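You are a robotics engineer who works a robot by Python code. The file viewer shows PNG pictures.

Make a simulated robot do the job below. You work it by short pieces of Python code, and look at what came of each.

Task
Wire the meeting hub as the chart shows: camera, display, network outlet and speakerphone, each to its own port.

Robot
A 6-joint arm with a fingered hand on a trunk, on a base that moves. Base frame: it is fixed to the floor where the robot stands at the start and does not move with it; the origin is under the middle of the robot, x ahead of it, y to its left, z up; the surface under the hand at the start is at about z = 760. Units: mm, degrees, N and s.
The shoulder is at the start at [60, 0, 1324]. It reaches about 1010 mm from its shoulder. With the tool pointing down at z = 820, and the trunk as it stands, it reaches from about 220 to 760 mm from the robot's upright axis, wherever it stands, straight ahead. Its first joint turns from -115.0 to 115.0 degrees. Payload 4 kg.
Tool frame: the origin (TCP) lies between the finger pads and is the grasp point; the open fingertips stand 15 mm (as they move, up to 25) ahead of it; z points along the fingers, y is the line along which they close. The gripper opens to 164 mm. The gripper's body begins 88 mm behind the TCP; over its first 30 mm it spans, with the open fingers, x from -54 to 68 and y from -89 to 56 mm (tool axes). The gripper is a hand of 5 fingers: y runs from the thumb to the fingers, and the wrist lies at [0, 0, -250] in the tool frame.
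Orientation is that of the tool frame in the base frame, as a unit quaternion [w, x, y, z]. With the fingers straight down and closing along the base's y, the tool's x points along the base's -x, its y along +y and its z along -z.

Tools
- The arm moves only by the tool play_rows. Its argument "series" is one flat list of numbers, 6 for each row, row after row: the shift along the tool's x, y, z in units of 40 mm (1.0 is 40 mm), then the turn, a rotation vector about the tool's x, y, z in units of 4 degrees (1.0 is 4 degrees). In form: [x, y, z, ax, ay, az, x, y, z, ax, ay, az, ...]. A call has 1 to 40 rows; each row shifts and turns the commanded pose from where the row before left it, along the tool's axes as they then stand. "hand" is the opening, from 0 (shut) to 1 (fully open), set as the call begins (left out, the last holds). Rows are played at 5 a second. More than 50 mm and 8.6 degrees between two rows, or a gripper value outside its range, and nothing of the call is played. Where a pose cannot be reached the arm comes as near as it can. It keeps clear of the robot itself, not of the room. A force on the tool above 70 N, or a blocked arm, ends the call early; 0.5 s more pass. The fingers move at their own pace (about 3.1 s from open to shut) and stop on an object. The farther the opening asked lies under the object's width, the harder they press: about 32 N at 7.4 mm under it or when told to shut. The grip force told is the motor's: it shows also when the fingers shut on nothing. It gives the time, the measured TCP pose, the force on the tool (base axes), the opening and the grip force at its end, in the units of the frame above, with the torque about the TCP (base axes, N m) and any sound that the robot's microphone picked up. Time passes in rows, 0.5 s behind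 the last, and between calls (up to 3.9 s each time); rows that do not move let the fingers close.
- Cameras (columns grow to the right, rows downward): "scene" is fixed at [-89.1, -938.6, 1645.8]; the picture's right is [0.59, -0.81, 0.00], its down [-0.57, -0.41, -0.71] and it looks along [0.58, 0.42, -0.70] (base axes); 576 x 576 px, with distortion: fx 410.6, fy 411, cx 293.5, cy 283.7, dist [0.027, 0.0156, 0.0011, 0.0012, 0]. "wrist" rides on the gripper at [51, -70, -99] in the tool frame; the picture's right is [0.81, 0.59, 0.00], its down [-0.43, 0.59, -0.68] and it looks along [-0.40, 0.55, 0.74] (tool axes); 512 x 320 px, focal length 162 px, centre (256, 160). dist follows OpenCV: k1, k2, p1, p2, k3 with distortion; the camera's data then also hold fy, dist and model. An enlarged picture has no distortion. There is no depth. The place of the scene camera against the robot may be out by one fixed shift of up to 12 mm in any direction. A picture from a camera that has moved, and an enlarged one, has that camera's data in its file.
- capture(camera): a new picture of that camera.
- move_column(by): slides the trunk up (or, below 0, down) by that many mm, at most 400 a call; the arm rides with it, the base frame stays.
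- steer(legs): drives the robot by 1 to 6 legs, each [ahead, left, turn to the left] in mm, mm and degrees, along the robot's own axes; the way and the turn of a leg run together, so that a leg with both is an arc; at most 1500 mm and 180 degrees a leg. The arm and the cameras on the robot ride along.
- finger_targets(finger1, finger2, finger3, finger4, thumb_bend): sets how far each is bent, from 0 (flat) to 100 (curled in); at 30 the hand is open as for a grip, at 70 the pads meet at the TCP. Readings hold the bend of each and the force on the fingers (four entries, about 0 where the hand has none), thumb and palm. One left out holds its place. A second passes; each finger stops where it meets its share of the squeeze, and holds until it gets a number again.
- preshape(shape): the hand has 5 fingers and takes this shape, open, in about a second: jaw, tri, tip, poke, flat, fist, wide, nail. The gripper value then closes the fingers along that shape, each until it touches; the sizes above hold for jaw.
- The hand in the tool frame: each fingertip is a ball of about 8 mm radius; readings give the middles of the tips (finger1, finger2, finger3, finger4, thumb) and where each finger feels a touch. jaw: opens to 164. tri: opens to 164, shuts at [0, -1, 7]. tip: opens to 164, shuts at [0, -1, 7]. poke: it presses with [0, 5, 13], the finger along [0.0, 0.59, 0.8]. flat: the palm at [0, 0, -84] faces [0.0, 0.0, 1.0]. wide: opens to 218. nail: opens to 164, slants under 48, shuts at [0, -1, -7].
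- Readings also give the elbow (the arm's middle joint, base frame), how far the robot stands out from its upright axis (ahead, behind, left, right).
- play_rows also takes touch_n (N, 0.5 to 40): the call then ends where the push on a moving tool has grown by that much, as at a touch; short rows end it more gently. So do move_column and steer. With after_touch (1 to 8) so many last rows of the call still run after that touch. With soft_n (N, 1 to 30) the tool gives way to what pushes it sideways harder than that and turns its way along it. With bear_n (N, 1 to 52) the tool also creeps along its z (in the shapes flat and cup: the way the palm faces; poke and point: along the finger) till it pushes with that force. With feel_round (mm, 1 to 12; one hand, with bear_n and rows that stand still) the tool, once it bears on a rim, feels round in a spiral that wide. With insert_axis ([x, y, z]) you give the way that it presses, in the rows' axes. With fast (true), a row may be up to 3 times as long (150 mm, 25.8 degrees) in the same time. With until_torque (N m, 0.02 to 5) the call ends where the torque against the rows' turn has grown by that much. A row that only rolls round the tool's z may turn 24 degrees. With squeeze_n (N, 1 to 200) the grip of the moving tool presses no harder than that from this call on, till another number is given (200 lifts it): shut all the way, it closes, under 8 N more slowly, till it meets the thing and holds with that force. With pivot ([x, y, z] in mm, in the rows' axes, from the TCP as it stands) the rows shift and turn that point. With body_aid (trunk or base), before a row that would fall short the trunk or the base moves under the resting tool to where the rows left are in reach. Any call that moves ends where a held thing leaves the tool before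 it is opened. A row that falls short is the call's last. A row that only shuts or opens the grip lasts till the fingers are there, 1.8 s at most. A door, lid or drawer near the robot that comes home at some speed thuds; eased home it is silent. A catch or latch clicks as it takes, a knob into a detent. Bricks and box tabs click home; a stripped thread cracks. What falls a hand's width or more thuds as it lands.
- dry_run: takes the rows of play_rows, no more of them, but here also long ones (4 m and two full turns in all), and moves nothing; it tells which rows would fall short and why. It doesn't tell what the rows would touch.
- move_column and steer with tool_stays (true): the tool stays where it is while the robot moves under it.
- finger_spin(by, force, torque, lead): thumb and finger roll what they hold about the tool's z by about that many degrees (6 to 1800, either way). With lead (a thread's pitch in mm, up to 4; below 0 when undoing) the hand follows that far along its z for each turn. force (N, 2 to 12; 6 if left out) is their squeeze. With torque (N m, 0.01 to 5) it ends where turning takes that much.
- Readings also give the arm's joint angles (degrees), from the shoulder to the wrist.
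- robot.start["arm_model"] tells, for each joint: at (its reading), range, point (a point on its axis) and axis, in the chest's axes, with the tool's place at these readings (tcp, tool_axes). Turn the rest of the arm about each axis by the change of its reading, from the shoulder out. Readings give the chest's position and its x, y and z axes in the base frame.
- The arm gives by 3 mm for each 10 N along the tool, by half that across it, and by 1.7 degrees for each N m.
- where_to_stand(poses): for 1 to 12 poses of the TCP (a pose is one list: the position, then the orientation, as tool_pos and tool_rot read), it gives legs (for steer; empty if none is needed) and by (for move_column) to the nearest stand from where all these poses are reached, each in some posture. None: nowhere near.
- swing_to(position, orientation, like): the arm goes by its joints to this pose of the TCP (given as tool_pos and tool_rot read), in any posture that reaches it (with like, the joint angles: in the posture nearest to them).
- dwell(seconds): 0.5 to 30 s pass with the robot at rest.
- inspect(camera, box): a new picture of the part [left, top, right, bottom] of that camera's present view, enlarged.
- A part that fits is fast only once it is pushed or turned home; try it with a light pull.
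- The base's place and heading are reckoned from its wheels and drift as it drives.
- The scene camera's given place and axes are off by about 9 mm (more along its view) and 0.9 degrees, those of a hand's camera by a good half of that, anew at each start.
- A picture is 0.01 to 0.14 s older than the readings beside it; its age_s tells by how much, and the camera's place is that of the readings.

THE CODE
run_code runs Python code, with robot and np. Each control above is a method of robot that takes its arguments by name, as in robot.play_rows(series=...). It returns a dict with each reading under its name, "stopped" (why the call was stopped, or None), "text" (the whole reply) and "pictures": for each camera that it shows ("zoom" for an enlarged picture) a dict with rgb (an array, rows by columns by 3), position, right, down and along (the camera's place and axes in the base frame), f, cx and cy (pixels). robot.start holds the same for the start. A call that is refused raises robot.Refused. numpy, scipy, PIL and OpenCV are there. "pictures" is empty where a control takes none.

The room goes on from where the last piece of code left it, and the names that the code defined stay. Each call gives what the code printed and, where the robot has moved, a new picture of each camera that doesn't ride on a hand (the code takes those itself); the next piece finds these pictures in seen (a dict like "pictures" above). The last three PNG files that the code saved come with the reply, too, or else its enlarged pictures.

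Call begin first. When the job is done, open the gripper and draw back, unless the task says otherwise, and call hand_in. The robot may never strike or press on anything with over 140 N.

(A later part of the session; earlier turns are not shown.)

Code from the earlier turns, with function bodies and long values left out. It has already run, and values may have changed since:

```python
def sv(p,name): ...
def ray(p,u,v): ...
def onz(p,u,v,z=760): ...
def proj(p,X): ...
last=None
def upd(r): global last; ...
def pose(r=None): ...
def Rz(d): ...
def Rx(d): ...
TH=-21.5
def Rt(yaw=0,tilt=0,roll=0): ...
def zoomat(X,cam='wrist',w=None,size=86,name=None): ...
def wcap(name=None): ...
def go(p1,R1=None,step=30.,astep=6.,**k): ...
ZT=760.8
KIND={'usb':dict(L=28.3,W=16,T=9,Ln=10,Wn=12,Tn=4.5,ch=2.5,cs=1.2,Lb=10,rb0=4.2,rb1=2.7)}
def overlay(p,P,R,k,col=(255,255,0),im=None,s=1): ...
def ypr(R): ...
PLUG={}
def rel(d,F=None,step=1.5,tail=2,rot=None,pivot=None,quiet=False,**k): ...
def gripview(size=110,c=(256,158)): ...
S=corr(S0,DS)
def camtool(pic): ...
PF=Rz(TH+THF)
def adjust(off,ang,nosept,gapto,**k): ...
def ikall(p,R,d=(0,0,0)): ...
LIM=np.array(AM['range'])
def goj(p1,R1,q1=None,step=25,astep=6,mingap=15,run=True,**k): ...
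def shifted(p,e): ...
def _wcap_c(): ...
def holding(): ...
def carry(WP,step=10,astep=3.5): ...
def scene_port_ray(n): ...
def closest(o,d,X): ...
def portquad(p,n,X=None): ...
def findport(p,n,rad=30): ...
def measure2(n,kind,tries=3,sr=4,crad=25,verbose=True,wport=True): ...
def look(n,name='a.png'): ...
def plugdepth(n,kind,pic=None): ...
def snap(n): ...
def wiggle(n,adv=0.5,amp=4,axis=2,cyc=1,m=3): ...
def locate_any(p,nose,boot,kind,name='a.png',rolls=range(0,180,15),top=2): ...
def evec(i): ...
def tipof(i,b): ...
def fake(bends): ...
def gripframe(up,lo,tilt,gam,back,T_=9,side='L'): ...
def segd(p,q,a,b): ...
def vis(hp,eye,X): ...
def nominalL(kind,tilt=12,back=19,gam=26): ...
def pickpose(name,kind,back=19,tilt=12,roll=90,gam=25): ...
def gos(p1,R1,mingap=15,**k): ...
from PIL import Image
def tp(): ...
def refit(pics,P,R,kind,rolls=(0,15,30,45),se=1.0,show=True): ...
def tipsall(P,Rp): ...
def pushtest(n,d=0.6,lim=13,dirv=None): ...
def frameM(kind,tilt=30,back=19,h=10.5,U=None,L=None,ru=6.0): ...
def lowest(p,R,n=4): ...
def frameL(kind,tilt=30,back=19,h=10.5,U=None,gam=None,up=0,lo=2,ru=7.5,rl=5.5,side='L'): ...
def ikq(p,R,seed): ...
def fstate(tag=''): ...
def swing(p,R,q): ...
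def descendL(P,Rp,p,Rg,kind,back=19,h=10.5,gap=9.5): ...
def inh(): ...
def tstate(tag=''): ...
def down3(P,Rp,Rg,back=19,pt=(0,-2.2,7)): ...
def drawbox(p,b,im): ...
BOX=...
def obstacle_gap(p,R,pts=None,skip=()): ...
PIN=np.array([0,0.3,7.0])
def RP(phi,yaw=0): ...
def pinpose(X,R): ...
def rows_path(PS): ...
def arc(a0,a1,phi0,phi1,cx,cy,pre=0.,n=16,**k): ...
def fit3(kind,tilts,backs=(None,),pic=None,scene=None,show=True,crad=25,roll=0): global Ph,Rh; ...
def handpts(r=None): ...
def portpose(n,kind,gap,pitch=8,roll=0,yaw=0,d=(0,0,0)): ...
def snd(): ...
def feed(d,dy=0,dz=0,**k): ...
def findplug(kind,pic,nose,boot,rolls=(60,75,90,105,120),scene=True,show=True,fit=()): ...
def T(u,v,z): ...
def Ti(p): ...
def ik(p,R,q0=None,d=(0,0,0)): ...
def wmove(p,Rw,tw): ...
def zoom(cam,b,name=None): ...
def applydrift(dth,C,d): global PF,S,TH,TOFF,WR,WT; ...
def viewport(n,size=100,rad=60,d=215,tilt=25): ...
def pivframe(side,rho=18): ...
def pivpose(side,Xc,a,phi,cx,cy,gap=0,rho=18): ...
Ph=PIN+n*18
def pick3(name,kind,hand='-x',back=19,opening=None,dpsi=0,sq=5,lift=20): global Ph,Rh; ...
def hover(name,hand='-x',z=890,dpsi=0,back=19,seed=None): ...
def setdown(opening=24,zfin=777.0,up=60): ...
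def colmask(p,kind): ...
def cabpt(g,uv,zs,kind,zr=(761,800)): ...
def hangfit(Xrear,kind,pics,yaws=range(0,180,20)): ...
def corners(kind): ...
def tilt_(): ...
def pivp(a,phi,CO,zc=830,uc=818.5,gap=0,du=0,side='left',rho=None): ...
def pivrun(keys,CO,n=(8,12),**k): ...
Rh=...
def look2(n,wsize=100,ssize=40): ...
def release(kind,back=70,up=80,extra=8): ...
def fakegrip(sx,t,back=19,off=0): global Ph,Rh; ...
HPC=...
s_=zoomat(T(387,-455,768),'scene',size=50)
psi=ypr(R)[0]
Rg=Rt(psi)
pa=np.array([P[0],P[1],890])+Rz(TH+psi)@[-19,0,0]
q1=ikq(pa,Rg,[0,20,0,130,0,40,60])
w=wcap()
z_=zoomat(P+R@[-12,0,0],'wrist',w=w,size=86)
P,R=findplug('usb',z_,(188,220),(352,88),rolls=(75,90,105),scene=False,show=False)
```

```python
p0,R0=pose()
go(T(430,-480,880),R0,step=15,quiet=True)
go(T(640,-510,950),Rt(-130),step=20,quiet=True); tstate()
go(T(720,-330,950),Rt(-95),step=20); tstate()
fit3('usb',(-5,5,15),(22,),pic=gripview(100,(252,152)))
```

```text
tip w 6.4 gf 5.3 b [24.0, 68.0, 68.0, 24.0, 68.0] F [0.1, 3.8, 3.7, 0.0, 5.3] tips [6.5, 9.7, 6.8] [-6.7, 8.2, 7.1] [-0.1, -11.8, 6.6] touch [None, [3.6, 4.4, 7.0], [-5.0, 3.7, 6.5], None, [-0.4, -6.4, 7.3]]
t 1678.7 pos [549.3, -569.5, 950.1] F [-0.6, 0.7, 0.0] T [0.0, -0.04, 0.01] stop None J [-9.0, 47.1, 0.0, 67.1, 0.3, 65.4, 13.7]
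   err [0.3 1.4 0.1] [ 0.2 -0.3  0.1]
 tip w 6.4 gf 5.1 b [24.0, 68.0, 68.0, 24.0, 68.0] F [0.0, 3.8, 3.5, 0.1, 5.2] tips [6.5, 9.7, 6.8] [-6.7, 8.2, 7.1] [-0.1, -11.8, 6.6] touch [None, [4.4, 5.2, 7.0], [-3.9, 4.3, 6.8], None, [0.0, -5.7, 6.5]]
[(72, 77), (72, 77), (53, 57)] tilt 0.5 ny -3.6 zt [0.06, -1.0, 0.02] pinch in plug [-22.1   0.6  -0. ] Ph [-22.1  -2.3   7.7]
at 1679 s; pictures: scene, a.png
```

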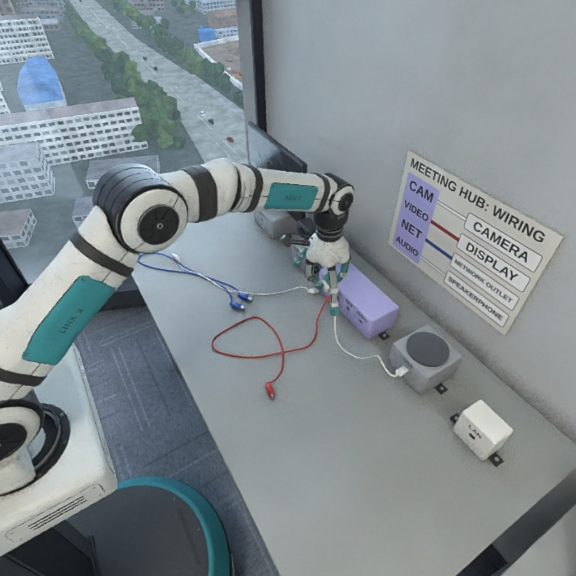

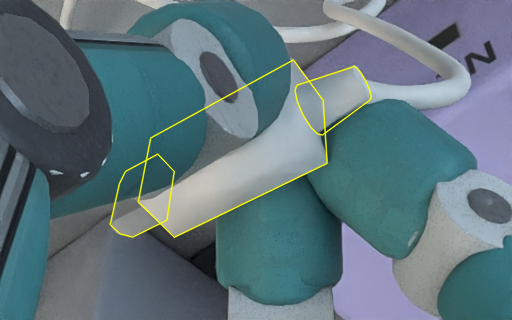

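```python
px=[(243,415),(252,417),(270,412),(283,405),(290,400),(287,396),(284,401),(292,409),(310,409),(330,402),(350,390),(360,375),(368,368),(385,372),(394,376)]
zs=[768,764,764,764,770,775,770,764,764,764,764,775,790,800,805]
Pts=np.array([Ti(onz(S,u,v,z)) for (u,v),z in zip(px,zs)]); print(Pts.round()); print(np.linalg.norm(np.diff(Pts,axis=0),axis=1).sum())
CO=corners('usb'); print(CO)
for a,phi,zc in ((40,42,833),(58,42,831),(58,10,824),(66,-8,819)):
    p,R=pivp(a,phi,CO,zc); print(Ti(p+R@PIN).round())
sv(zoomat(T(740,-450,850),'scene',size=150),'a.png')
```

```text
[[ 420. -444.  768.]
 [ 436. -457.  764.]
 [ 478. -468.  764.]
 [ 513. -469.  764.]
 [ 533. -469.  770.]
 [ 531. -459.  775.]
 [ 519. -464.  770.]
 [ 526. -489.  764.]
 [ 562. -511.  764.]
 [ 614. -521.  764.]
 [ 675. -521.  764.]
 [ 717. -505.  775.]
 [ 739. -506.  790.]
 [ 762. -542.  800.]
 [ 770. -564.  805.]]
468.21644642526405
[(np.float64(31.043351914671234), np.float64(4.453545635326468)), (np.float64(29.043351914671234), np.float64(5.453545635326468)), (np.float64(22.043351914671234), np.float64(7.403545635326468))]
[ 815. -164.  849.]
[ 814. -170.  855.]
[ 812. -170.  847.]
[ 809. -173.  844.]
at 1679 s; pictures: a.png
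```

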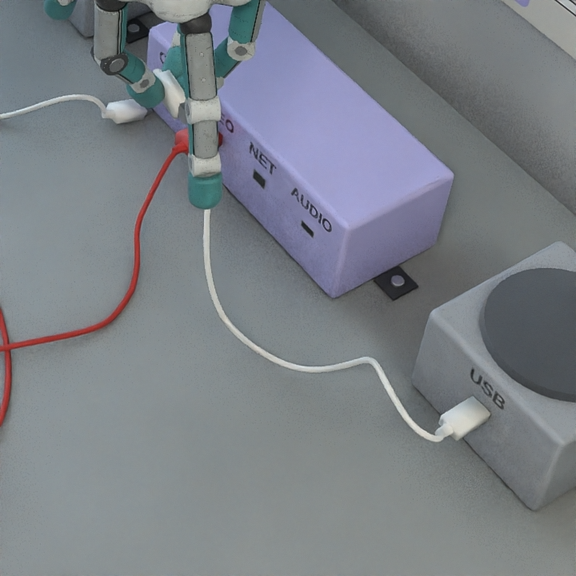

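```python
keep=(Ph.copy(),Rh.copy(),fit3.sx)
fakegrip(1,0); CO=corners('usb')
for dv in (0,50,100):
    dd=Rz(TH)@np.array([0,dv,0.])
    for a,phi,zc in ((40,42,833),(58,42,831),(58,10,824)):
        p,R=pivp(a,phi,CO,zc,side='right'); print(dv,a,phi,Ti(p).round(),obstacle_gap(p,R,HPC),ikall(p-dd,R)[0])
for t in (50,55,60,65):
    fakegrip(1,t); p,R=portpose('AUDIO','usb',-9,pitch=7)
    print(t,[ikall(p-Rz(TH)@np.array([0,dv,0.]),R) [0] for dv in (0,100)])
Ph,Rh,fit3.sx=keep
```

```text
0 40 42 [ 815. -436.  852.] (4.5, 'f1tip', 'hub') [-13.0, 78.0, 0.0, 35.0, -45.0, 74.0, 33.0, 0]
0 58 42 [ 813. -431.  857.] (5.8, 'f1tip', 'hub') [-14.0, 78.0, 0.0, 35.0, -45.0, 75.0, 33.0, 0]
0 58 10 [ 811. -434.  851.] (6.9, 'f2tip', 'hub') [-4.0, 59.0, 0.0, 63.0, -16.0, 44.0, 15.0, 0]
50 40 42 [ 815. -436.  852.] (4.5, 'f1tip', 'hub') [-9.0, 75.0, 0.0, 41.0, -47.0, 70.0, 33.0, 0]
50 58 42 [ 813. -431.  857.] (5.8, 'f1tip', 'hub') [-10.0, 74.0, 0.0, 42.0, -47.0, 70.0, 33.0, 0]
50 58 10 [ 811. -434.  851.] (6.9, 'f2tip', 'hub') [0.0, 59.0, 0.0, 63.0, -15.0, 43.0, 10.0, 0]
100 40 42 [ 815. -436.  852.] (4.5, 'f1tip', 'hub') [-5.0, 73.0, 0.0, 45.0, -48.0, 66.0, 31.0, 0]
100 58 42 [ 813. -431.  857.] (5.8, 'f1tip', 'hub') [-6.0, 72.0, 0.0, 45.0, -48.0, 66.0, 32.0, 0]
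100 58 10 [ 811. -434.  851.] (6.9, 'f2tip', 'hub') [4.0, 59.0, 0.0, 62.0, -13.0, 42.0, 5.0, 0]
50 [[12.0, 73.0, 0.0, 82.0, -57.0, -70.0, -155.0, 0], [22.0, 76.0, 0.0, 75.0, -67.0, -72.0, -149.0, 0]]
55 [[11.0, 71.0, 0.0, 86.0, -49.0, -69.0, -159.0, 0], [21.0, 74.0, 0.0, 80.0, -61.0, -70.0, -153.0, 0]]
60 [[9.0, 70.0, 0.0, 90.0, -42.0, -69.0, -163.0, 0], [19.0, 72.0, 0.0, 84.0, -54.0, -69.0, -158.0, 0]]
65 [[7.0, 69.0, 0.0, 93.0, 146.0, 68.0, 13.0, 0], [18.0, 71.0, 0.0, 88.0, -46.0, -68.0, -162.0, 0]]
at 1679 s; pictures: none, as the robot has not moved
```

```python
go(T(640,-510,950),Rt(-130),step=20,quiet=True)
go(T(540,-560,850),Rt(-180),step=20,quiet=True)
go(T(450,-570,800),Rt(-180),step=12,tail=3)
fit3('usb',(-5,5),(22,),pic=gripview(100,(252,152)))
sv(zoomat(T(560,-560,780),'scene',size=230),'b.png')
```

```text
t 1686.0 pos [211.3, -694.2, 801.0] F [-0.19, -0.3, -0.33] T [0.01, -0.02, -0.02] stop None J [18.6, 30.9, 0.0, 125.0, -0.6, 24.1, 71.8]
   err [1.5 1.1 1. ] [-0.2  0.2 -0.2]
[(64, 71), (63, 70)] tilt 1.6 ny -3.0 zt [0.05, -1.0, 0.0] pinch in plug [-21.9   0.3   0. ] Ph [-21.8  -2.2   7.9]
at 1686 s; pictures: scene, a.png, b.png
```

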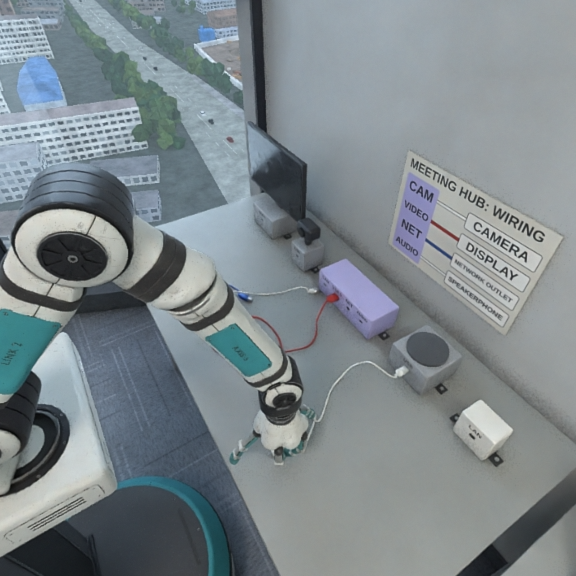

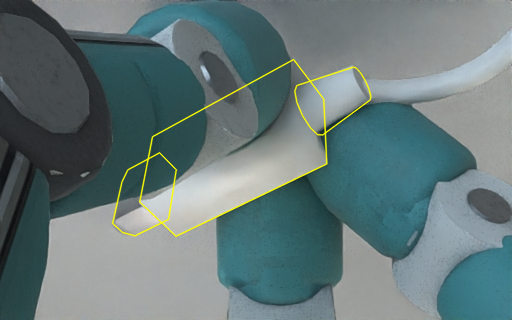

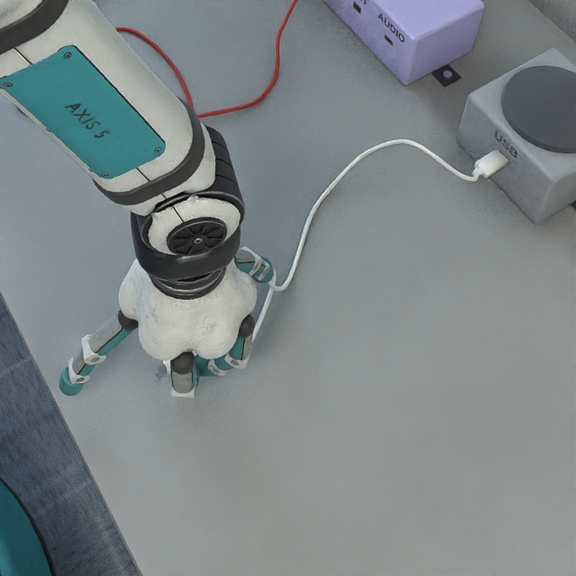

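```python
p0,R0=pose(); Pe=p0+R0@Ph; Re=R0@Rh
setdown(opening=22,zfin=777.0,up=90)
Pe[2]=ZT+8
w=wcap(); z_=zoomat(Pe+Re@[-12,0,0],'wrist',w=w,size=100); sv(z_,'a.png')
print(proj(z_,Pe+Re@[9,0,0]),proj(z_,Pe+Re@[-37,0,0]))
```

```text
[ 450.2 -568.9  776.6] [-0.1, 0.6, -0.5] [None, [4.2, 5.1, 6.7], [-3.8, 4.9, 7.4], None, [0.0, -5.7, 7.1]]
[189.8 206.1] [347.3 104.6]
at 1695 s; pictures: scene, a.png
```

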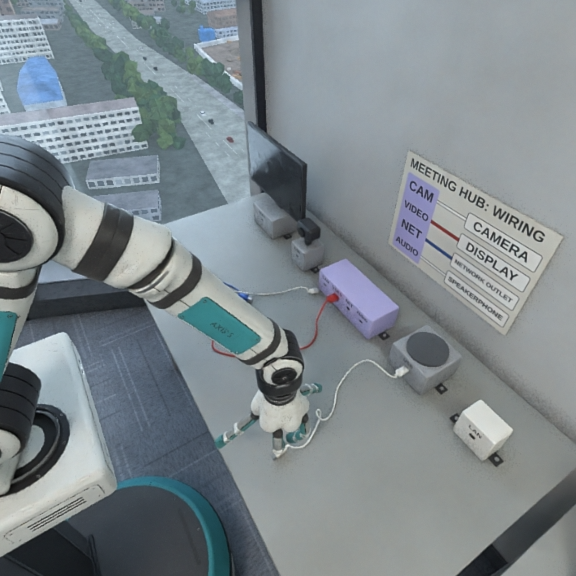

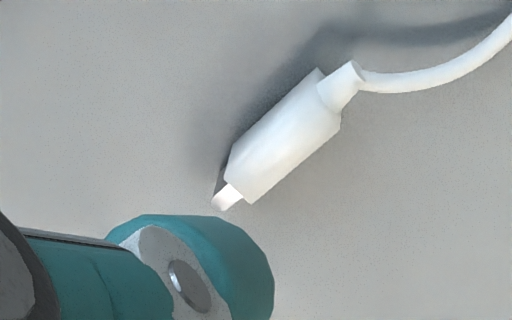

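```python
P,R=findplug('usb',z_,(217,206),(356,70),rolls=(75,90,105),scene=False,show=False); PLUG['w2b']=(P,R)
hover('w2b','+x',z=880,seed=[15,20,0,125,0,35,-100])
w=wcap(); z_=zoomat(P+R@[-12,0,0],'wrist',w=w,size=100); sv(z_,'a.png')
n_,b_=proj(z_,P+R@[9,0,0]),proj(z_,P+R@[-37,0,0]); print(n_,b_)
```

```text
(80, 86) [ 436.4 -566.6  770. ] [-172.8    8.1   89.4]
(80, 86) [ 436.1 -567.   768.7] [-172.9    7.6   89. ]
(53, 79) [ 436.7 -567.6  769.7] [-172.1   10.1   97.5]
=> (102, 96) [array([ 436.1, -567. ,  768.8])] [-172.6    8.5   89.4] {}
goj to [  18.   20.    0.  125.   -0.   35. -115.] rows 33 gap (91.2, 'thtip', 'table')
t 1701.6 pos [218.2, -692.5, 881.8] F [0.06, 0.2, 0.21] T [-0.02, 0.03, 0.0] stop None J [18.0, 19.5, 0.0, 125.4, 0.3, 34.9, -116.1]
   err [ 1.8 -0.5  1.8]
[330.3 104.1] [178.2 228. ]
at 1702 s; pictures: scene, a.png
```

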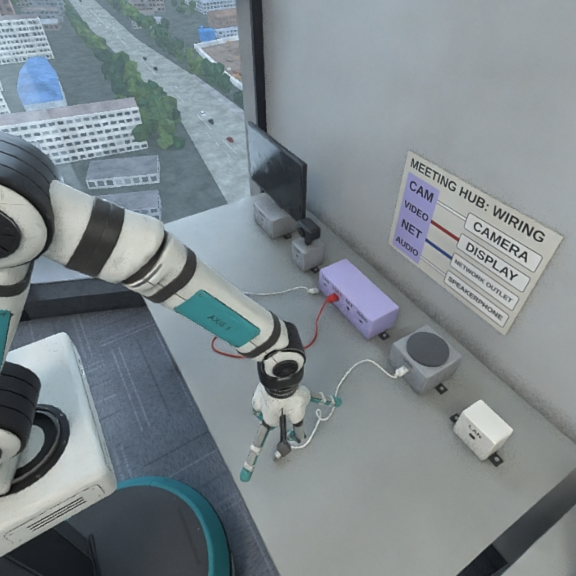

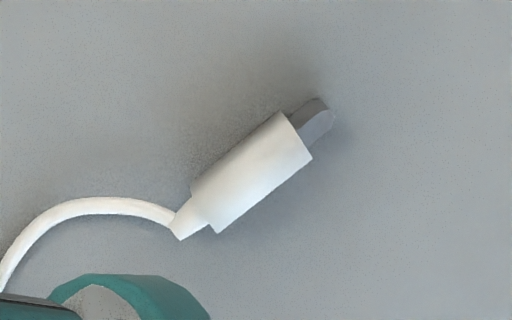

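```python
P,R=findplug('usb',z_,(328,108),(176,232),rolls=(75,90,105),scene=False,show=False); PLUG['w2b']=(P,R)
pick3('w2b','usb',hand='+x',back=18.5)
fit3('usb',(0,10),(19,),pic=gripview(100,(268,146)))
```

```text
(72, 86) [ 437.  -566.4  768.9] [-172.4    7.2   89.7]
(70, 86) [ 437.  -566.5  769.1] [-172.2    7.    89.9]
(68, 76) [ 436.7 -566.   770.4] [-171.6    5.9   81.3]
=> (97, 86) [array([ 437. , -566.4,  768.8])] [-172.5    7.7   89.8] {}
t 1711.4 pos [218.6, -689.4, 776.2] F [0.1, 0.2, 1.8] T [-0.04, -0.01, 0.04] stop stopped in row 12: the force on the tool changed by as much as was asked; the commanded pose now lies on the row's line, as far along as the tool got J [17.7, 34.9, 0.0, 123.5, 0.3, 21.4, -115.3]
[[ -8.7 -18.4   9.1]
 [-30.6 -17.6   9.9]
 [-19.1  15.9   9.6]] [0.0, 0.3, 0.0, 0.0, 1.4, 0.0] [None, None, None, None, [0.6, -19.4, 15.9]]
closed tip w 6.4 gf 4.8 b [23.0, 68.0, 68.0, 21.0, 68.0] F [0.0, 3.5, 4.5, 0.0, 5.8] tips [6.6, 10.5, 6.9] [-7.4, 10.4, 6.4] [0.0, -10.7, 7.1] touch [None, [5.1, 4.9, 7.3], [-5.9, 6.3, 7.8], None, [0.0, -4.2, 6.6]]
lifted tip w 5.8 gf 4.7 b [23.0, 68.0, 68.0, 24.0, 69.0] F [0.0, 3.3, 3.7, 0.0, 5.4] tips [6.6, 10.5, 6.9] [-6.7, 8.7, 6.7] [0.0, -10.7, 7.1] touch [None, [5.5, 4.6, 6.5], [-6.1, 4.9, 7.0], None, [0.2, -6.2, 7.3]]
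[(123, 132), (115, 126)] tilt 6.9 ny -0.2 zt [-0.0, -1.0, 0.0] pinch in plug [-20.4   0.7   0. ] Ph [20.4 -0.1  8.8]
at 1718 s; pictures: scene, a.png
```

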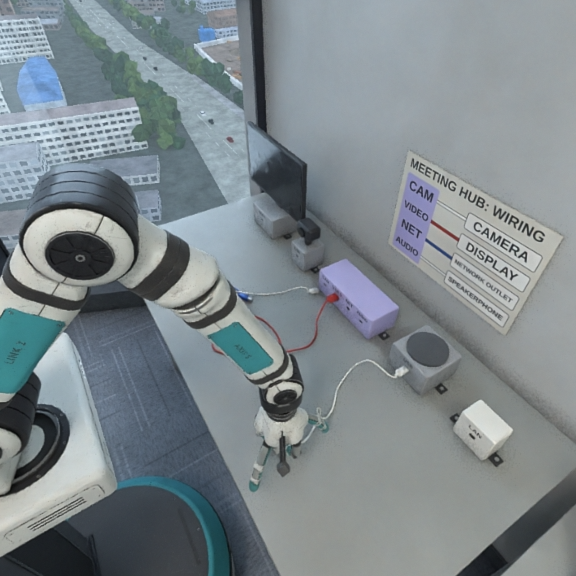

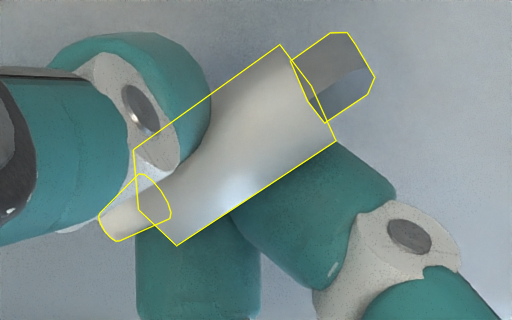

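```python
p0,R0=pose()
go(T(480,-565,880),R0,step=12,quiet=True)
go(T(640,-520,910),Rt(-90),step=15,tail=3); tstate()
fit3('usb',(0,10),(20,),pic=gripview(100,(268,146)))
sv(zoomat(T(680,-520,830),'scene',size=150),'b.png')
```

```text
t 1723.7 pos [406.8, -717.1, 908.7] F [-0.08, 0.15, 0.26] T [0.0, -0.01, -0.03] stop None J [8.2, 37.5, 0.0, 90.3, 0.2, 52.0, -8.6]
   err [ 1.9  1.3 -1.3] [-0.  -0.2  0.2]
 tip w 5.5 gf 5.6 b [23.0, 68.0, 68.0, 24.0, 69.0] F [0.0, 3.5, 3.7, 0.0, 5.6] tips [7.2, 8.8, 7.0] [-6.7, 8.7, 6.7] [-0.1, -12.4, 6.4] touch [None, [5.8, 3.4, 6.9], [-5.5, 3.5, 6.9], None, [0.6, -5.5, 6.2]]
[(124, 130), (121, 130)] tilt 7.6 ny -0.7 zt [-0.01, -1.0, -0.02] pinch in plug [-20.7   2.1  -0. ] Ph [20.8 -1.5  7.7]
at 1724 s; pictures: scene, a.png, b.png
```

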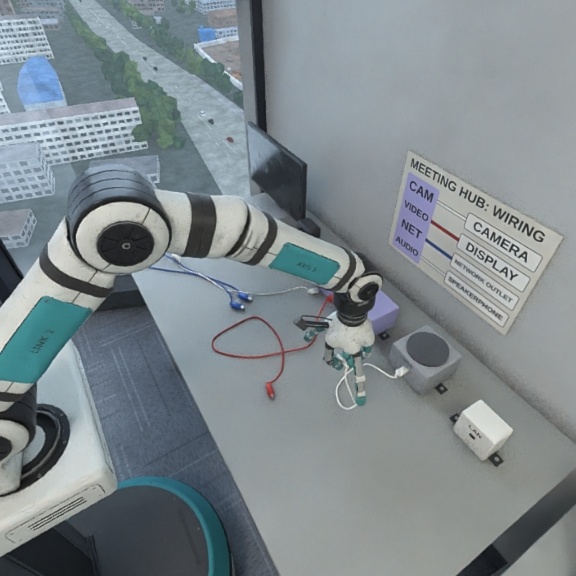

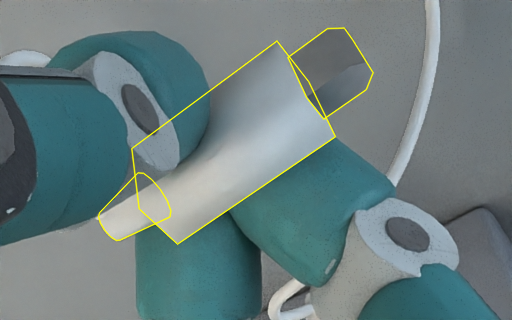

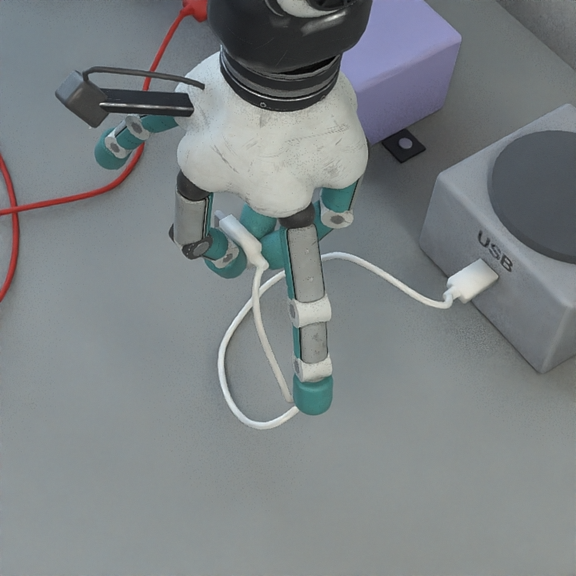

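```python
CO=corners('usb'); print(CO)
p,R=pivp(48,42,CO,865,gap=15,du=-55,side='right')
q1=ikq(p,R,[-13,70,0,45,-45,70,33]); print(q1)
goj(p,R,q1=q1,mingap=10)
p,R=pivp(48,42,CO,838,gap=7,du=-20,side='right'); gos(p,R,mingap=3,step=6,touch_n=5,quiet=True)
p,R=pivp(48,42,CO,833,gap=4,side='right'); gos(p,R,mingap=2,step=3,touch_n=5)
tstate()
g=gripview(120,(275,135)); sv(g,'a.png')
sv(zoomat(T(811,-430,830),'scene',size=70),'b.png')
```

```text
[(np.float64(29.67400461516666), np.float64(7.142028812906714)), (np.float64(27.67400461516666), np.float64(8.142028812906714)), (np.float64(20.67400461516666), np.float64(10.092028812906713))]
[-12.9  60.4   0.   63.5 -48.3  66.5  41.4]
goj to [-13.  60.   0.  64. -48.  66.  41.] rows 9 gap (48.8, 'f1tip', 'table')
t 1726.2 pos [539.6, -699.3, 887.2] F [0.0, -0.12, -0.12] T [0.0, 0.0, -0.03] stop None J [-12.7, 59.8, 0.0, 64.2, -48.3, 66.3, 41.5]
   err [-1.  -0.9  0.2]
t 1731.0 pos [596.2, -708.7, 853.7] F [-2.2, 1.3, 0.4] T [0.01, 0.06, 0.06] stop None J [-12.6, 76.5, 0.0, 37.2, -45.6, 73.2, 32.9]
   err [ 0.4 -0.4 -1.3] [-0.   0.4  0.4]
 tip w 6.8 gf 5.0 b [23.0, 69.0, 68.0, 24.0, 68.0] F [0.0, 0.0, 5.0, 0.1, 7.8] tips [8.1, 8.2, 6.5] [-6.5, 9.7, 7.0] [-0.1, -12.4, 6.4] touch [None, None, [-3.6, 4.6, 7.4], None, [1.9, -6.8, 7.1]]
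at 1731 s; pictures: scene, a.png, b.png
```

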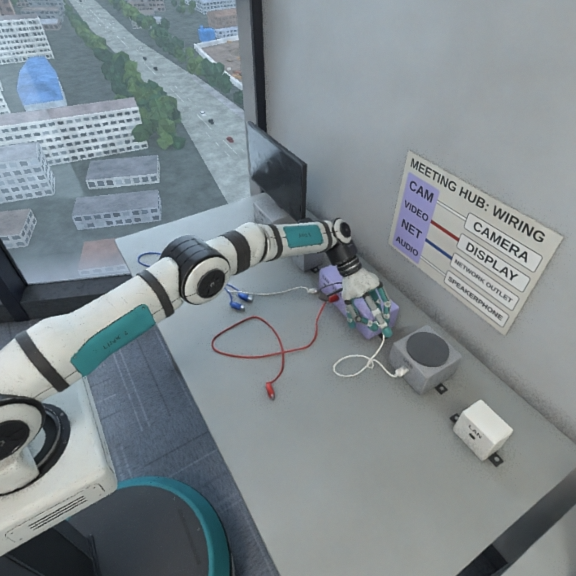

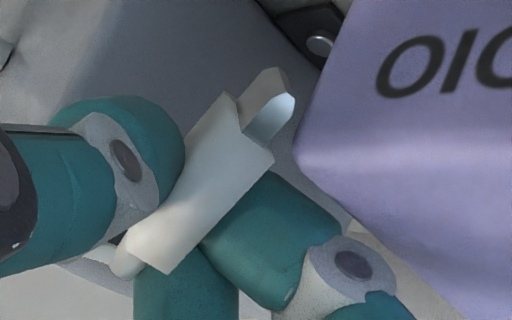

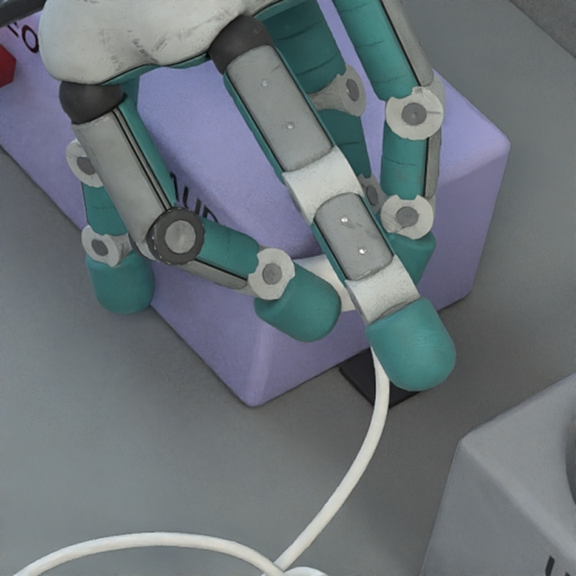

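```python
pc,Rc=pose()
rel([-14,-2,0],PF,step=2,tail=3); tstate()
g=gripview(110,(270,140))
fit3('usb',(0,10,20),(20,),pic=g)
```

```text
t 1733.2 pos [581.4, -706.2, 853.0] F [-0.22, 0.48, -0.4] T [0.0, 0.01, -0.01] stop None J [-12.7, 72.2, 0.0, 45.6, -46.6, 70.3, 36.1]
 tip w 5.9 gf 5.2 b [23.0, 69.0, 68.0, 24.0, 69.0] F [0.0, 4.5, 3.1, 0.0, 6.2] tips [6.6, 9.0, 5.5] [-8.0, 9.5, 6.9] [-0.2, -11.5, 6.8] touch [None, [5.0, 4.1, 7.0], [-6.1, 5.0, 7.4], None, [0.5, -6.0, 7.0]]
[(111, 115), (104, 118), (84, 90)] tilt 5.4 ny -1.9 zt [-0.03, -1.0, 0.01] pinch in plug [-20.5   1.3   0. ] Ph [20.5 -1.3  7.6]
at 1733 s; pictures: scene, a.png
```

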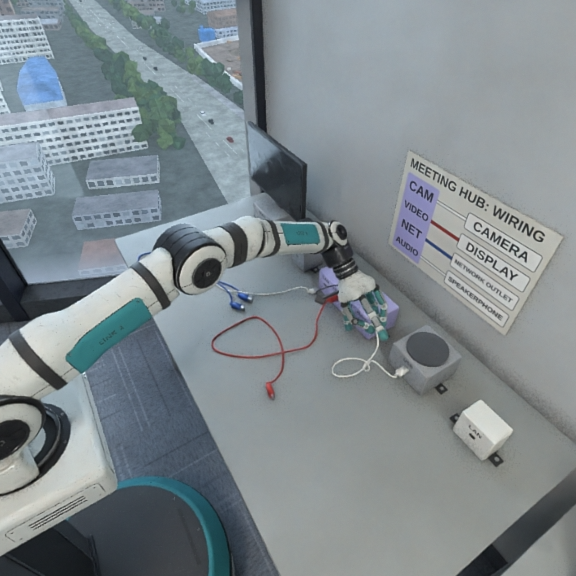

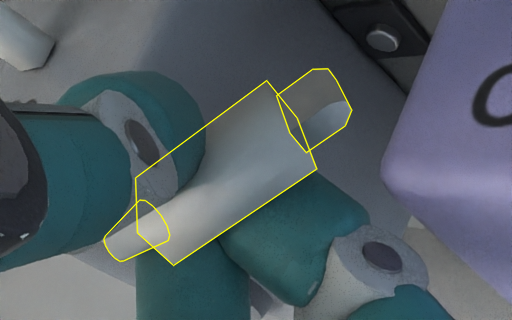

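```python
def handdense(r=None):
    h=handpts(r); out=dict(h)
    for nm in ['f1','f2','f3','f4','th']:
        ch=[h[nm+s] for s in ('tip','dip','pip','mcp')]
        for i in range(3):
            for s in (0.25,0.5,0.75): out[f'{nm}L{i}_{s}']=(ch[i][0]*(1-s)+ch[i+1][0]*s,9)
    return out
print(obstacle_gap(pc,Rc,handdense()),obstacle_gap(pc,Rc,handpts()))
hd=handdense(); print(sorted([obstacle_gap(pc,Rc,{k:v}) for k,v in hd.items()])[:6])
w=wcap(); z_=zoomat(T(811,-416,830),'wrist',w=w,size=150); im=z_['rgb'].copy(); drawbox(z_,BOX['hub'],im); Image.fromarray(im).save('a.png')
s_=zoomat(T(811,-416,810),'scene',size=80); im=s_['rgb'].copy(); drawbox(s_,BOX['hub'],im); Image.fromarray(im).save('b.png')
```

```text
(7.3, 'f1L0_0.25', 'hub') (8.0, 'f1tip', 'hub')
[(7.3, 'f1L0_0.25', 'hub'), (7.5, 'f1L0_0.5', 'hub'), (7.8, 'f1L0_0.75', 'hub'), (8.0, 'f1tip', 'hub'), (8.1, 'f1dip', 'hub'), (8.3, 'f2L0_0.75', 'hub')]
at 1733 s; pictures: a.png, b.png
```

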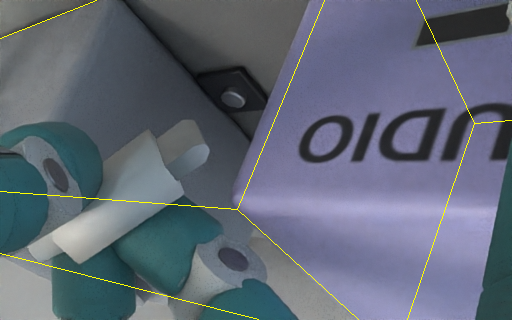

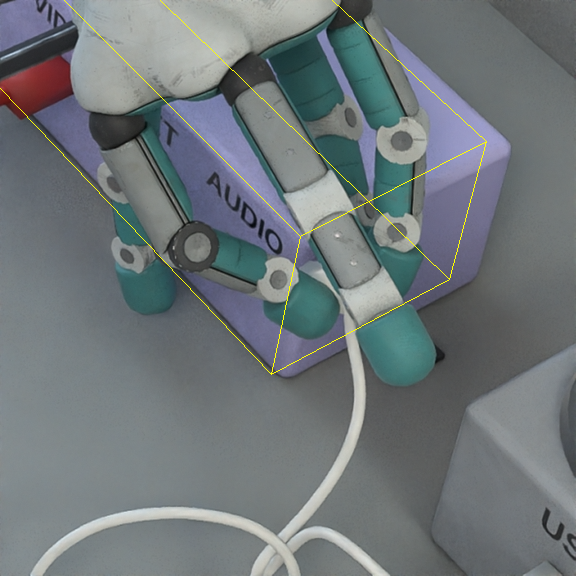

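```python
BOX['hub']=(811,910,-420,-187.5,760.8,841)
CO=corners('usb'); print(CO)
p,R=pivp(46,42,CO,834,gap=10,du=-15,side='right'); gos(p,R,mingap=3,step=3,touch_n=4,quiet=True)
p,R=pivp(46,42,CO,833,gap=10,side='right'); gos(p,R,mingap=2,step=2,touch_n=4,tail=3)
tstate()
g=gripview(120,(275,135)); sv(g,'a.png')
```

```text
[(np.float64(29.431504027083676), np.float64(6.316868076806853)), (np.float64(27.431504027083676), np.float64(7.316868076806853)), (np.float64(20.431504027083676), np.float64(9.266868076806853))]
t 1736.7 pos [594.4, -712.5, 855.8] F [-0.13, -0.13, -0.24] T [0.01, 0.02, -0.01] stop None J [-12.2, 75.7, 0.0, 38.4, -45.6, 72.6, 33.3]
   err [0.7 1.3 1.3] [0.1 0.1 0.1]
 tip w 6.1 gf 5.2 b [23.0, 69.0, 68.0, 24.0, 69.0] F [0.0, 4.8, 3.2, 0.0, 6.5] tips [6.4, 8.2, 6.6] [-7.6, 9.9, 7.0] [-0.2, -11.5, 6.8] touch [None, [6.0, 3.5, 7.2], [-5.3, 5.5, 6.9], None, [0.5, -4.7, 7.1]]
at 1737 s; pictures: scene, a.png
```

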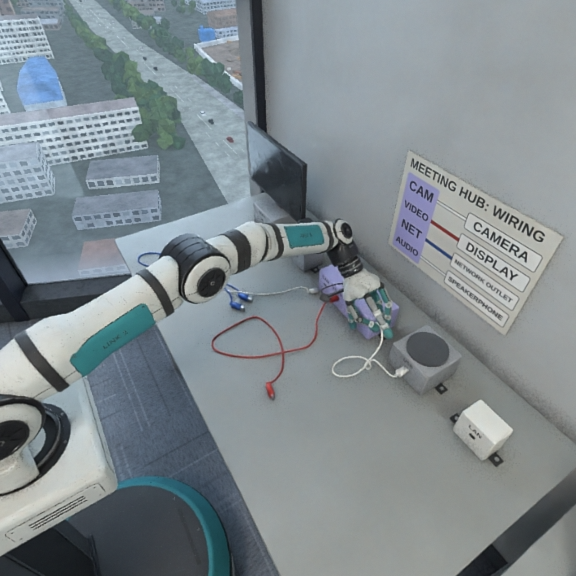

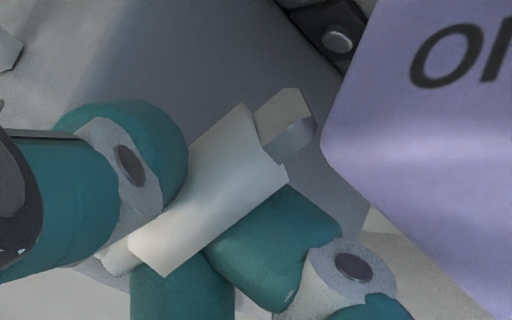

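```python
t,Rt_=camtool(g)
print('nose',Ti(t+Rt_@(Ph+Rh@[9,0,0])),'front',Ti(t+Rt_@Ph))
for uv in ((376,2),(350,65),(322,135)):
    o,d=ray(g,*uv); o_=Ti(o); d_=Rz(-TH)@d
    print(uv,[ (o_+d_*(u-o_[0])/d_[0]).round(1) for u in (811,812.5)],d_.round(2))
im=overlay(g,t+Rt_@Ph,Rt_@Rh,KIND['usb']); drawbox(g,BOX['hub'],im); Image.fromarray(im).save('a.png')
```

```text
nose [ 816.2 -428.4  830.7] front [ 815.2 -434.5  837.2]
(376, 2) [array([ 811. , -419.3,  813.4]), array([ 812.5, -420.9,  811.9])] [ 0.6 -0.6 -0.6]
(350, 65) [array([ 811. , -419.1,  825.2]), array([ 812.5, -420.7,  824. ])] [ 0.6 -0.6 -0.5]
(322, 135) [array([ 811. , -418.7,  837.8]), array([ 812.5, -420.3,  836.8])] [ 0.6 -0.7 -0.4]
at 1737 s; pictures: a.png
```

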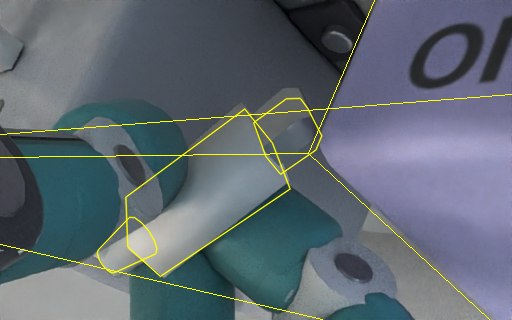

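```python
BOX['hub']=(811,910,-421.3,-187.5,760.8,841)
for a,phi,zc in ((46,42,833),(60,42,831),(60,10,824)):
    p,R=pivp(a,phi,CO,zc,side='right',gap=5,du=2); print(obstacle_gap(p,R,handdense()))
pivrun([(46,42,833),(60,42,831),(60,10,824)],CO,n=(8,14),side='right',gap=5,du=2)
g=gripview(100,(262,146))
fit3('usb',(40,50,60),(20,),pic=g)
```

```text
(4.9, 'f1L0_0.25', 'hub')
(5.9, 'f1L0_0.25', 'hub')
(7.0, 'f2tip', 'hub')
t 1742.5 pos [594.3, -707.3, 851.3] F [-1.2, -2.11, 0.53] T [-0.05, 0.02, -0.02] stop None J [-3.1, 58.7, 0.0, 63.3, -15.9, 43.2, 14.8]
 tip w 6.1 gf 4.7 b [23.0, 69.0, 68.0, 24.0, 69.0] F [0.0, 4.0, 2.3, 0.1, 5.8] tips [7.9, 8.2, 6.8] [-7.6, 9.9, 7.0] [-0.2, -11.5, 6.8] touch [None, [5.5, 2.6, 7.2], [-6.1, 4.9, 7.0], None, [0.0, -6.2, 6.9]]
[(61, 76), (42, 46), (23, 40)] tilt 50.5 ny -3.4 zt [-0.08, -1.0, -0.01] pinch in plug [-19.1   0.3   0. ] Ph [12.3 -1.9 21.5]
at 1743 s; pictures: scene, a.png
```

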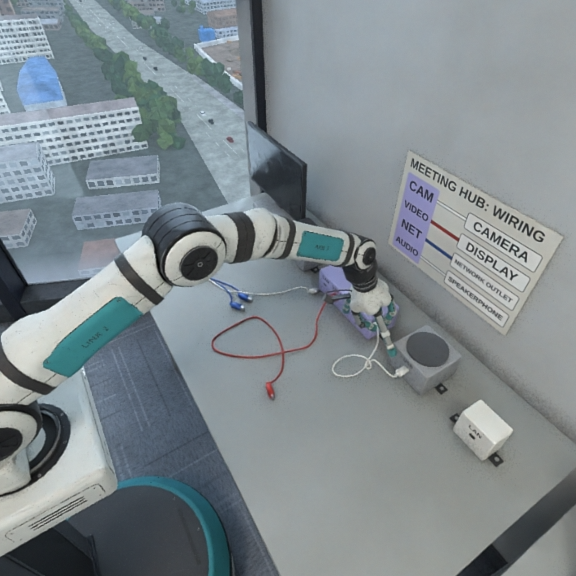

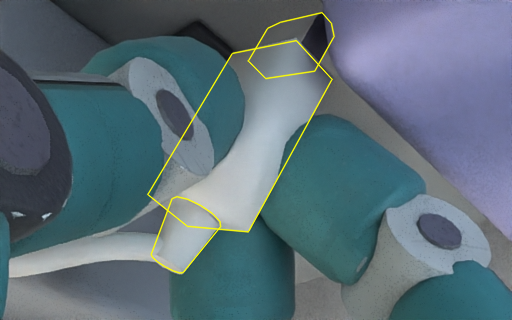

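```python
pivrun([(60,10,824),(62,1,821)],CO,n=(5,),side='right',gap=5,du=2)
rel([0,-6,0],PF,step=2,tail=2,quiet=True)
g=gripview(100,(262,146))
fit3('usb',(50,60,70),(19,),pic=g); tstate()
```

```text
t 1744.5 pos [592.1, -708.6, 851.1] F [-0.73, -1.81, 0.05] T [-0.03, 0.02, 0.01] stop None J [0.3, 56.7, 0.0, 67.2, -1.0, 37.5, 0.6]
 tip w 6.5 gf 4.9 b [23.0, 69.0, 68.0, 24.0, 69.0] F [0.1, 4.4, 2.8, 0.0, 6.2] tips [7.1, 9.0, 5.8] [-7.6, 9.9, 7.0] [0.2, -10.6, 7.2] touch [None, [5.9, 3.6, 5.8], [-5.9, 5.8, 7.0], None, [0.0, -5.6, 6.8]]
[(44, 56), (39, 52), (29, 37)] tilt 56.5 ny -0.2 zt [-0.04, -1.0, 0.02] pinch in plug [-16.4   0.5  -0. ] Ph [ 9.5 -0.  20.4]
 tip w 6.5 gf 4.9 b [23.0, 69.0, 68.0, 24.0, 69.0] F [0.0, 4.6, 2.5, 0.0, 5.9] tips [7.1, 9.0, 5.8] [-6.6, 10.4, 6.9] [0.2, -10.6, 7.2] touch [None, [6.1, 4.1, 6.5], [-5.3, 5.5, 7.4], None, [-0.6, -6.3, 6.3]]
at 1746 s; pictures: scene, a.png
```

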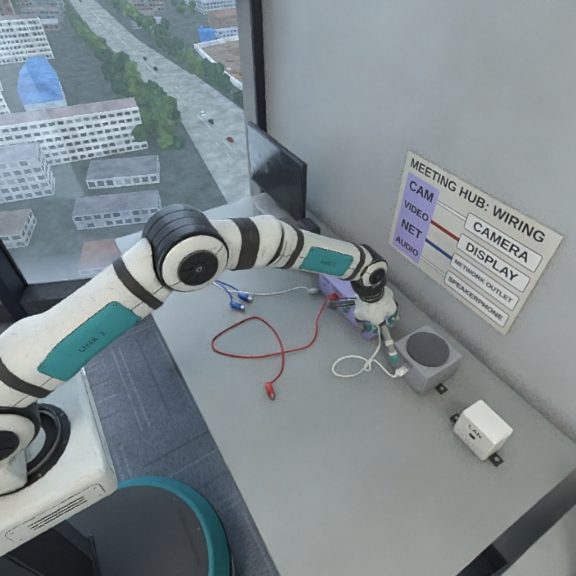

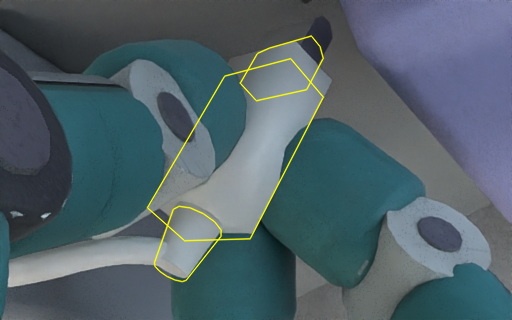

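```python
rel([-30,-2,3],PF,step=5,tail=0,quiet=True)
p0,R0=pose(); p1=p0+PF@[-90,20,-25]; print(obstacle_gap(p1,R0,handdense()))
gos(p1,R0,mingap=10,step=10,quiet=True)
for sq in (8,12,16,20):
    upd(robot.play_rows(series=[0]*6*4,hand=0,squeeze_n=sq))
tstate()
g=gripview(100,(262,146))
fit3('usb',(50,57,65),(17,20),pic=g)
```

```text
(44.8, 'f1tip', 'table')
 tip w 5.5 gf 19.5 b [27.0, 69.0, 69.0, 27.0, 69.0] F [0.1, 14.0, 12.4, 0.0, 19.2] tips [5.7, 8.1, 5.8] [-6.4, 8.9, 5.9] [0.7, -10.2, 5.9] touch [None, [4.1, 4.7, 5.4], [-3.9, 4.9, 5.7], None, [-0.5, -6.6, 5.2]]
[(59, 67), (57, 65), (49, 63), (44, 59)] tilt 56.4 ny -0.5 zt [-0.0, -1.0, -0.01] pinch in plug [-19.8   0.3  -0. ] Ph [11.2 -0.5 23.3]
at 1754 s; pictures: scene, a.png
```

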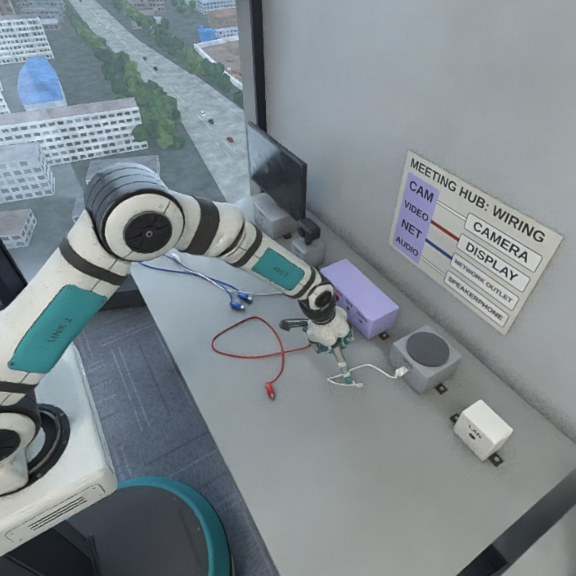

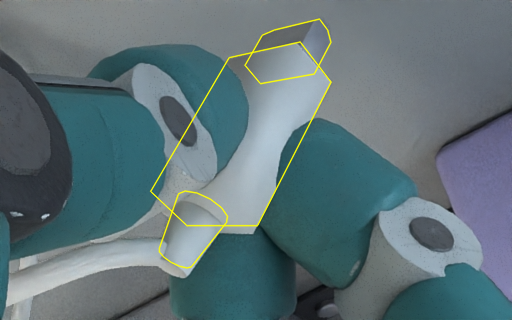

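```python
if Rh[1,2]>0: Rh=Rh@Rx(180)
rel([0,0,55.],step=10,tail=0,quiet=True)
for gap,d in ((90,(0,0,70)),(14,(0,0,0)),(-9,(0,0,0))):
    p,R=portpose('AUDIO','usb',gap,pitch=8,d=d)
    print(gap,Ti(p).round(),ikq(p,R,[11,70,0,90,131,68,20]),obstacle_gap(p,R,handdense()),obstacle_gap(p,R,handdense(),skip=('table',)),np.degrees(np.arcsin(-R[2,2])))
p,R=portpose('AUDIO','usb',90,pitch=8,d=(0,0,70))
goj(p,R,q1=ikq(p,R,[11,60,0,100,131,68,20]))
tstate()
sv(zoomat(T(700,-450,820),'scene',size=170),'a.png')
```

```text
90 [ 686. -391.  880.] [ 12.4  53.8   0.  113.6 132.   74.3  13.9] (75.3, 'palm90', 'table') (88.4, 'f1tip', 'spk') 7.159846299584745
14 [ 762. -391.  810.] [ 10.6  68.7   0.   92.7 132.4  69.9  18.2] (5.3, 'palm90', 'table') (25.2, 'f1dip', 'spk') 7.159846299584745
-9 [ 785. -391.  810.] [ 10.1  70.3   0.   88.  132.   67.6  20.6] (5.3, 'palm90', 'table') (10.9, 'thtip', 'hub') 7.159846299584745
goj to [ 12.  54.   0. 114. 132.  74.  14.] rows 29 gap (24.7, 'f4tip', 'table')
t 1762.2 pos [495.1, -615.9, 878.4] F [-0.13, -0.26, 0.22] T [0.02, -0.01, 0.01] stop None J [12.6, 53.6, 0.0, 113.8, 131.7, 73.9, 14.1]
   err [-0.2 -0.6 -1.9]
 tip w 5.7 gf 20.2 b [27.0, 69.0, 69.0, 27.0, 69.0] F [0.0, 14.7, 13.8, 0.1, 20.2] tips [5.7, 8.1, 5.8] [-6.3, 8.1, 6.2] [0.7, -10.2, 5.9] touch [None, [4.4, 4.6, 6.6], [-4.1, 5.3, 5.7], None, [-0.1, -5.6, 6.5]]
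at 1762 s; pictures: scene, a.png
```

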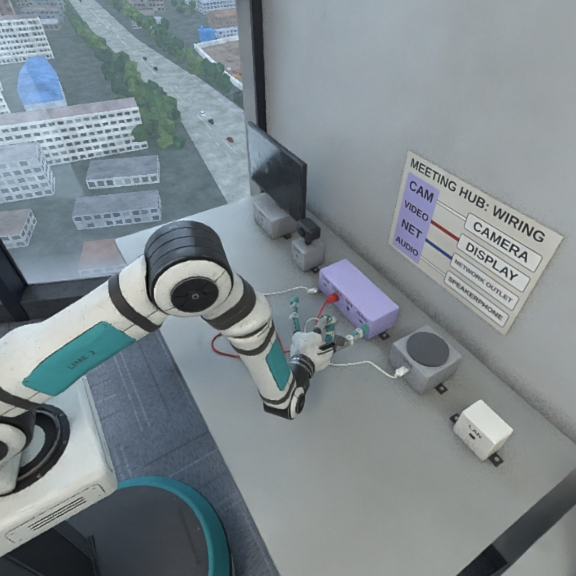

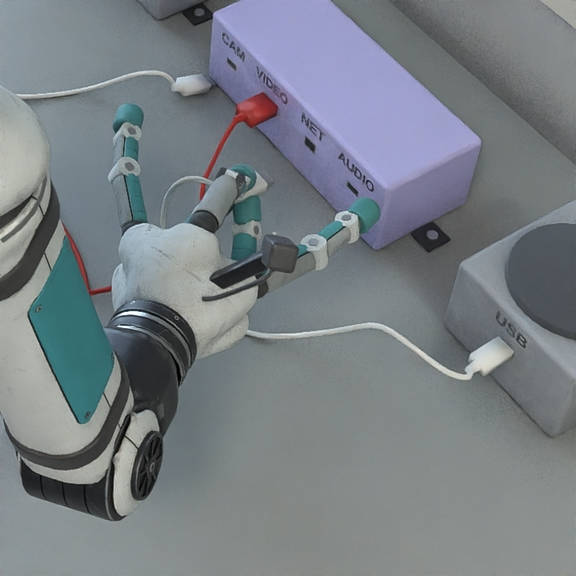

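```python
p,R=portpose('AUDIO','usb',45,pitch=8,d=(0,0,20)); gos(p,R,mingap=8,step=12,quiet=True)
p,R=portpose('AUDIO','usb',12,pitch=8); gos(p,R,mingap=3,step=4,touch_n=5,tail=3)
off,ang,npt=measure2('AUDIO','usb',tries=4,sr=3,crad=15)
```

```text
t 1767.2 pos [566.9, -642.9, 809.6] F [0.17, -0.17, 0.05] T [-0.01, -0.01, 0.05] stop None J [10.5, 68.6, 0.0, 92.7, 132.7, 69.6, 18.0]
   err [-0.8  1.3 -0.7] [-0.3  0.2  0. ]
fit (108, 93) ypr [-1.4  8.9 -2.6] change [-2.2  0.7 -0.9] touch in plug [array([-15. ,  -1.5,  -6.4]), array([-20.7,   5.6,  -6.5]), array([-18.3,   1.7,   3.9])] tool z in plug [82. 57.  2.] ff [0.1, 14.7, 13.8, 0.1, 20.6, 0.1]
nose-port [-12.3  -1.3   0.7] resid [0.03, 0.03] | kin [-14.7  -1.2   1.4] | roll,pitch,yaw [-2.5  8.9 -0.9]
at 1767 s; pictures: scene, a.png
```

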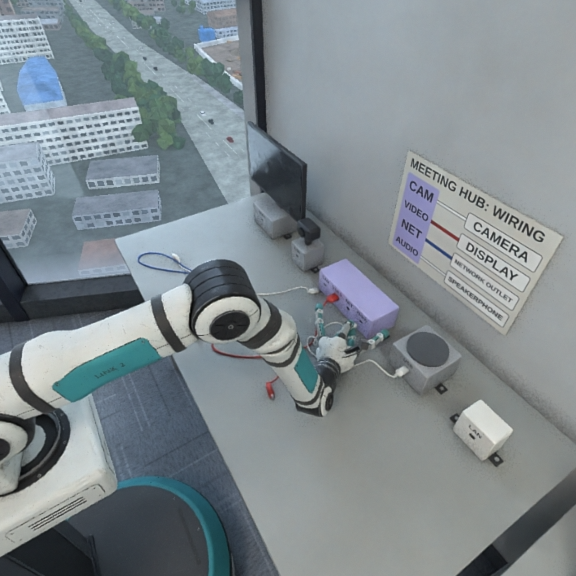

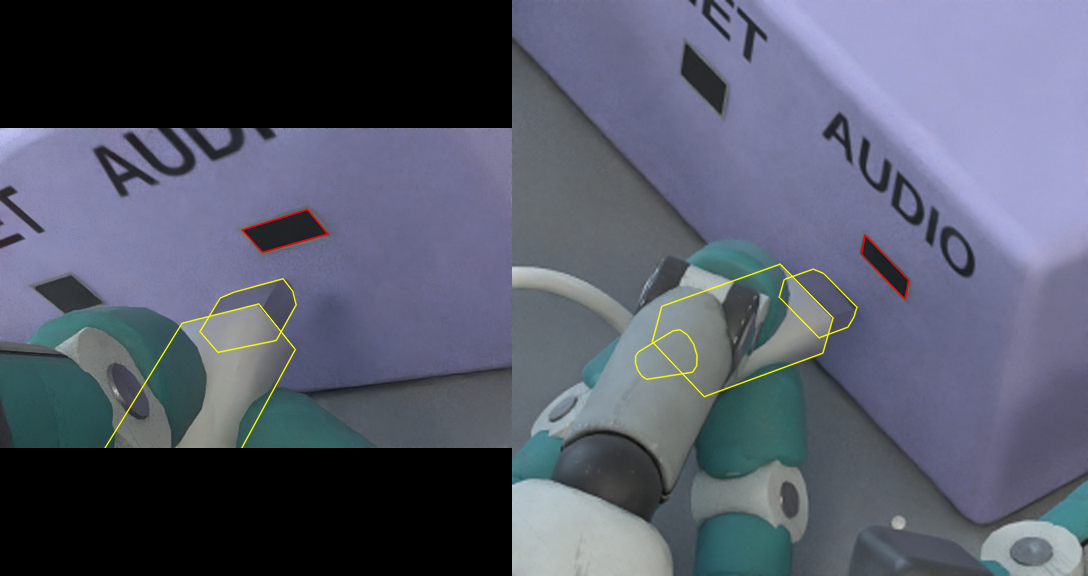

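```python
a_=ang-[0,7,0]; a_[0]*=0.6
adjust(off,a_,npt,5,touch_n=5)
off,ang,npt=measure2('AUDIO','usb',tries=4,sr=3,crad=15)
print(obstacle_gap(*pose(),handdense()))
```

```text
t 1769.1 pos [575.2, -646.8, 808.0] F [-0.99, 0.0, 1.82] T [-0.05, 0.2, 0.02] stop None J [10.7, 70.7, 0.0, 89.7, 131.8, 71.3, 19.2]
fit (118, 99) ypr [-1.2  8.3 -3. ] change [-1.6  1.  -0.9] touch in plug [array([-13.1,   1.7,  -8.6]), array([-17.7,   8.5,  -8.9]), array([-15.6,   4.3,   1.1])] tool z in plug [81. 58.  5.] ff [0.0, 14.7, 13.7, 0.0, 20.6, 0.0]
nose-port [-5.5 -0.4  0.5] resid [0.06, 0.06] | kin [-10.4  -3.8   3.4] | roll,pitch,yaw [-2.9  8.3 -0.7]
(0.0, 'palm90', 'table')
at 1769 s; pictures: scene, a.png
```

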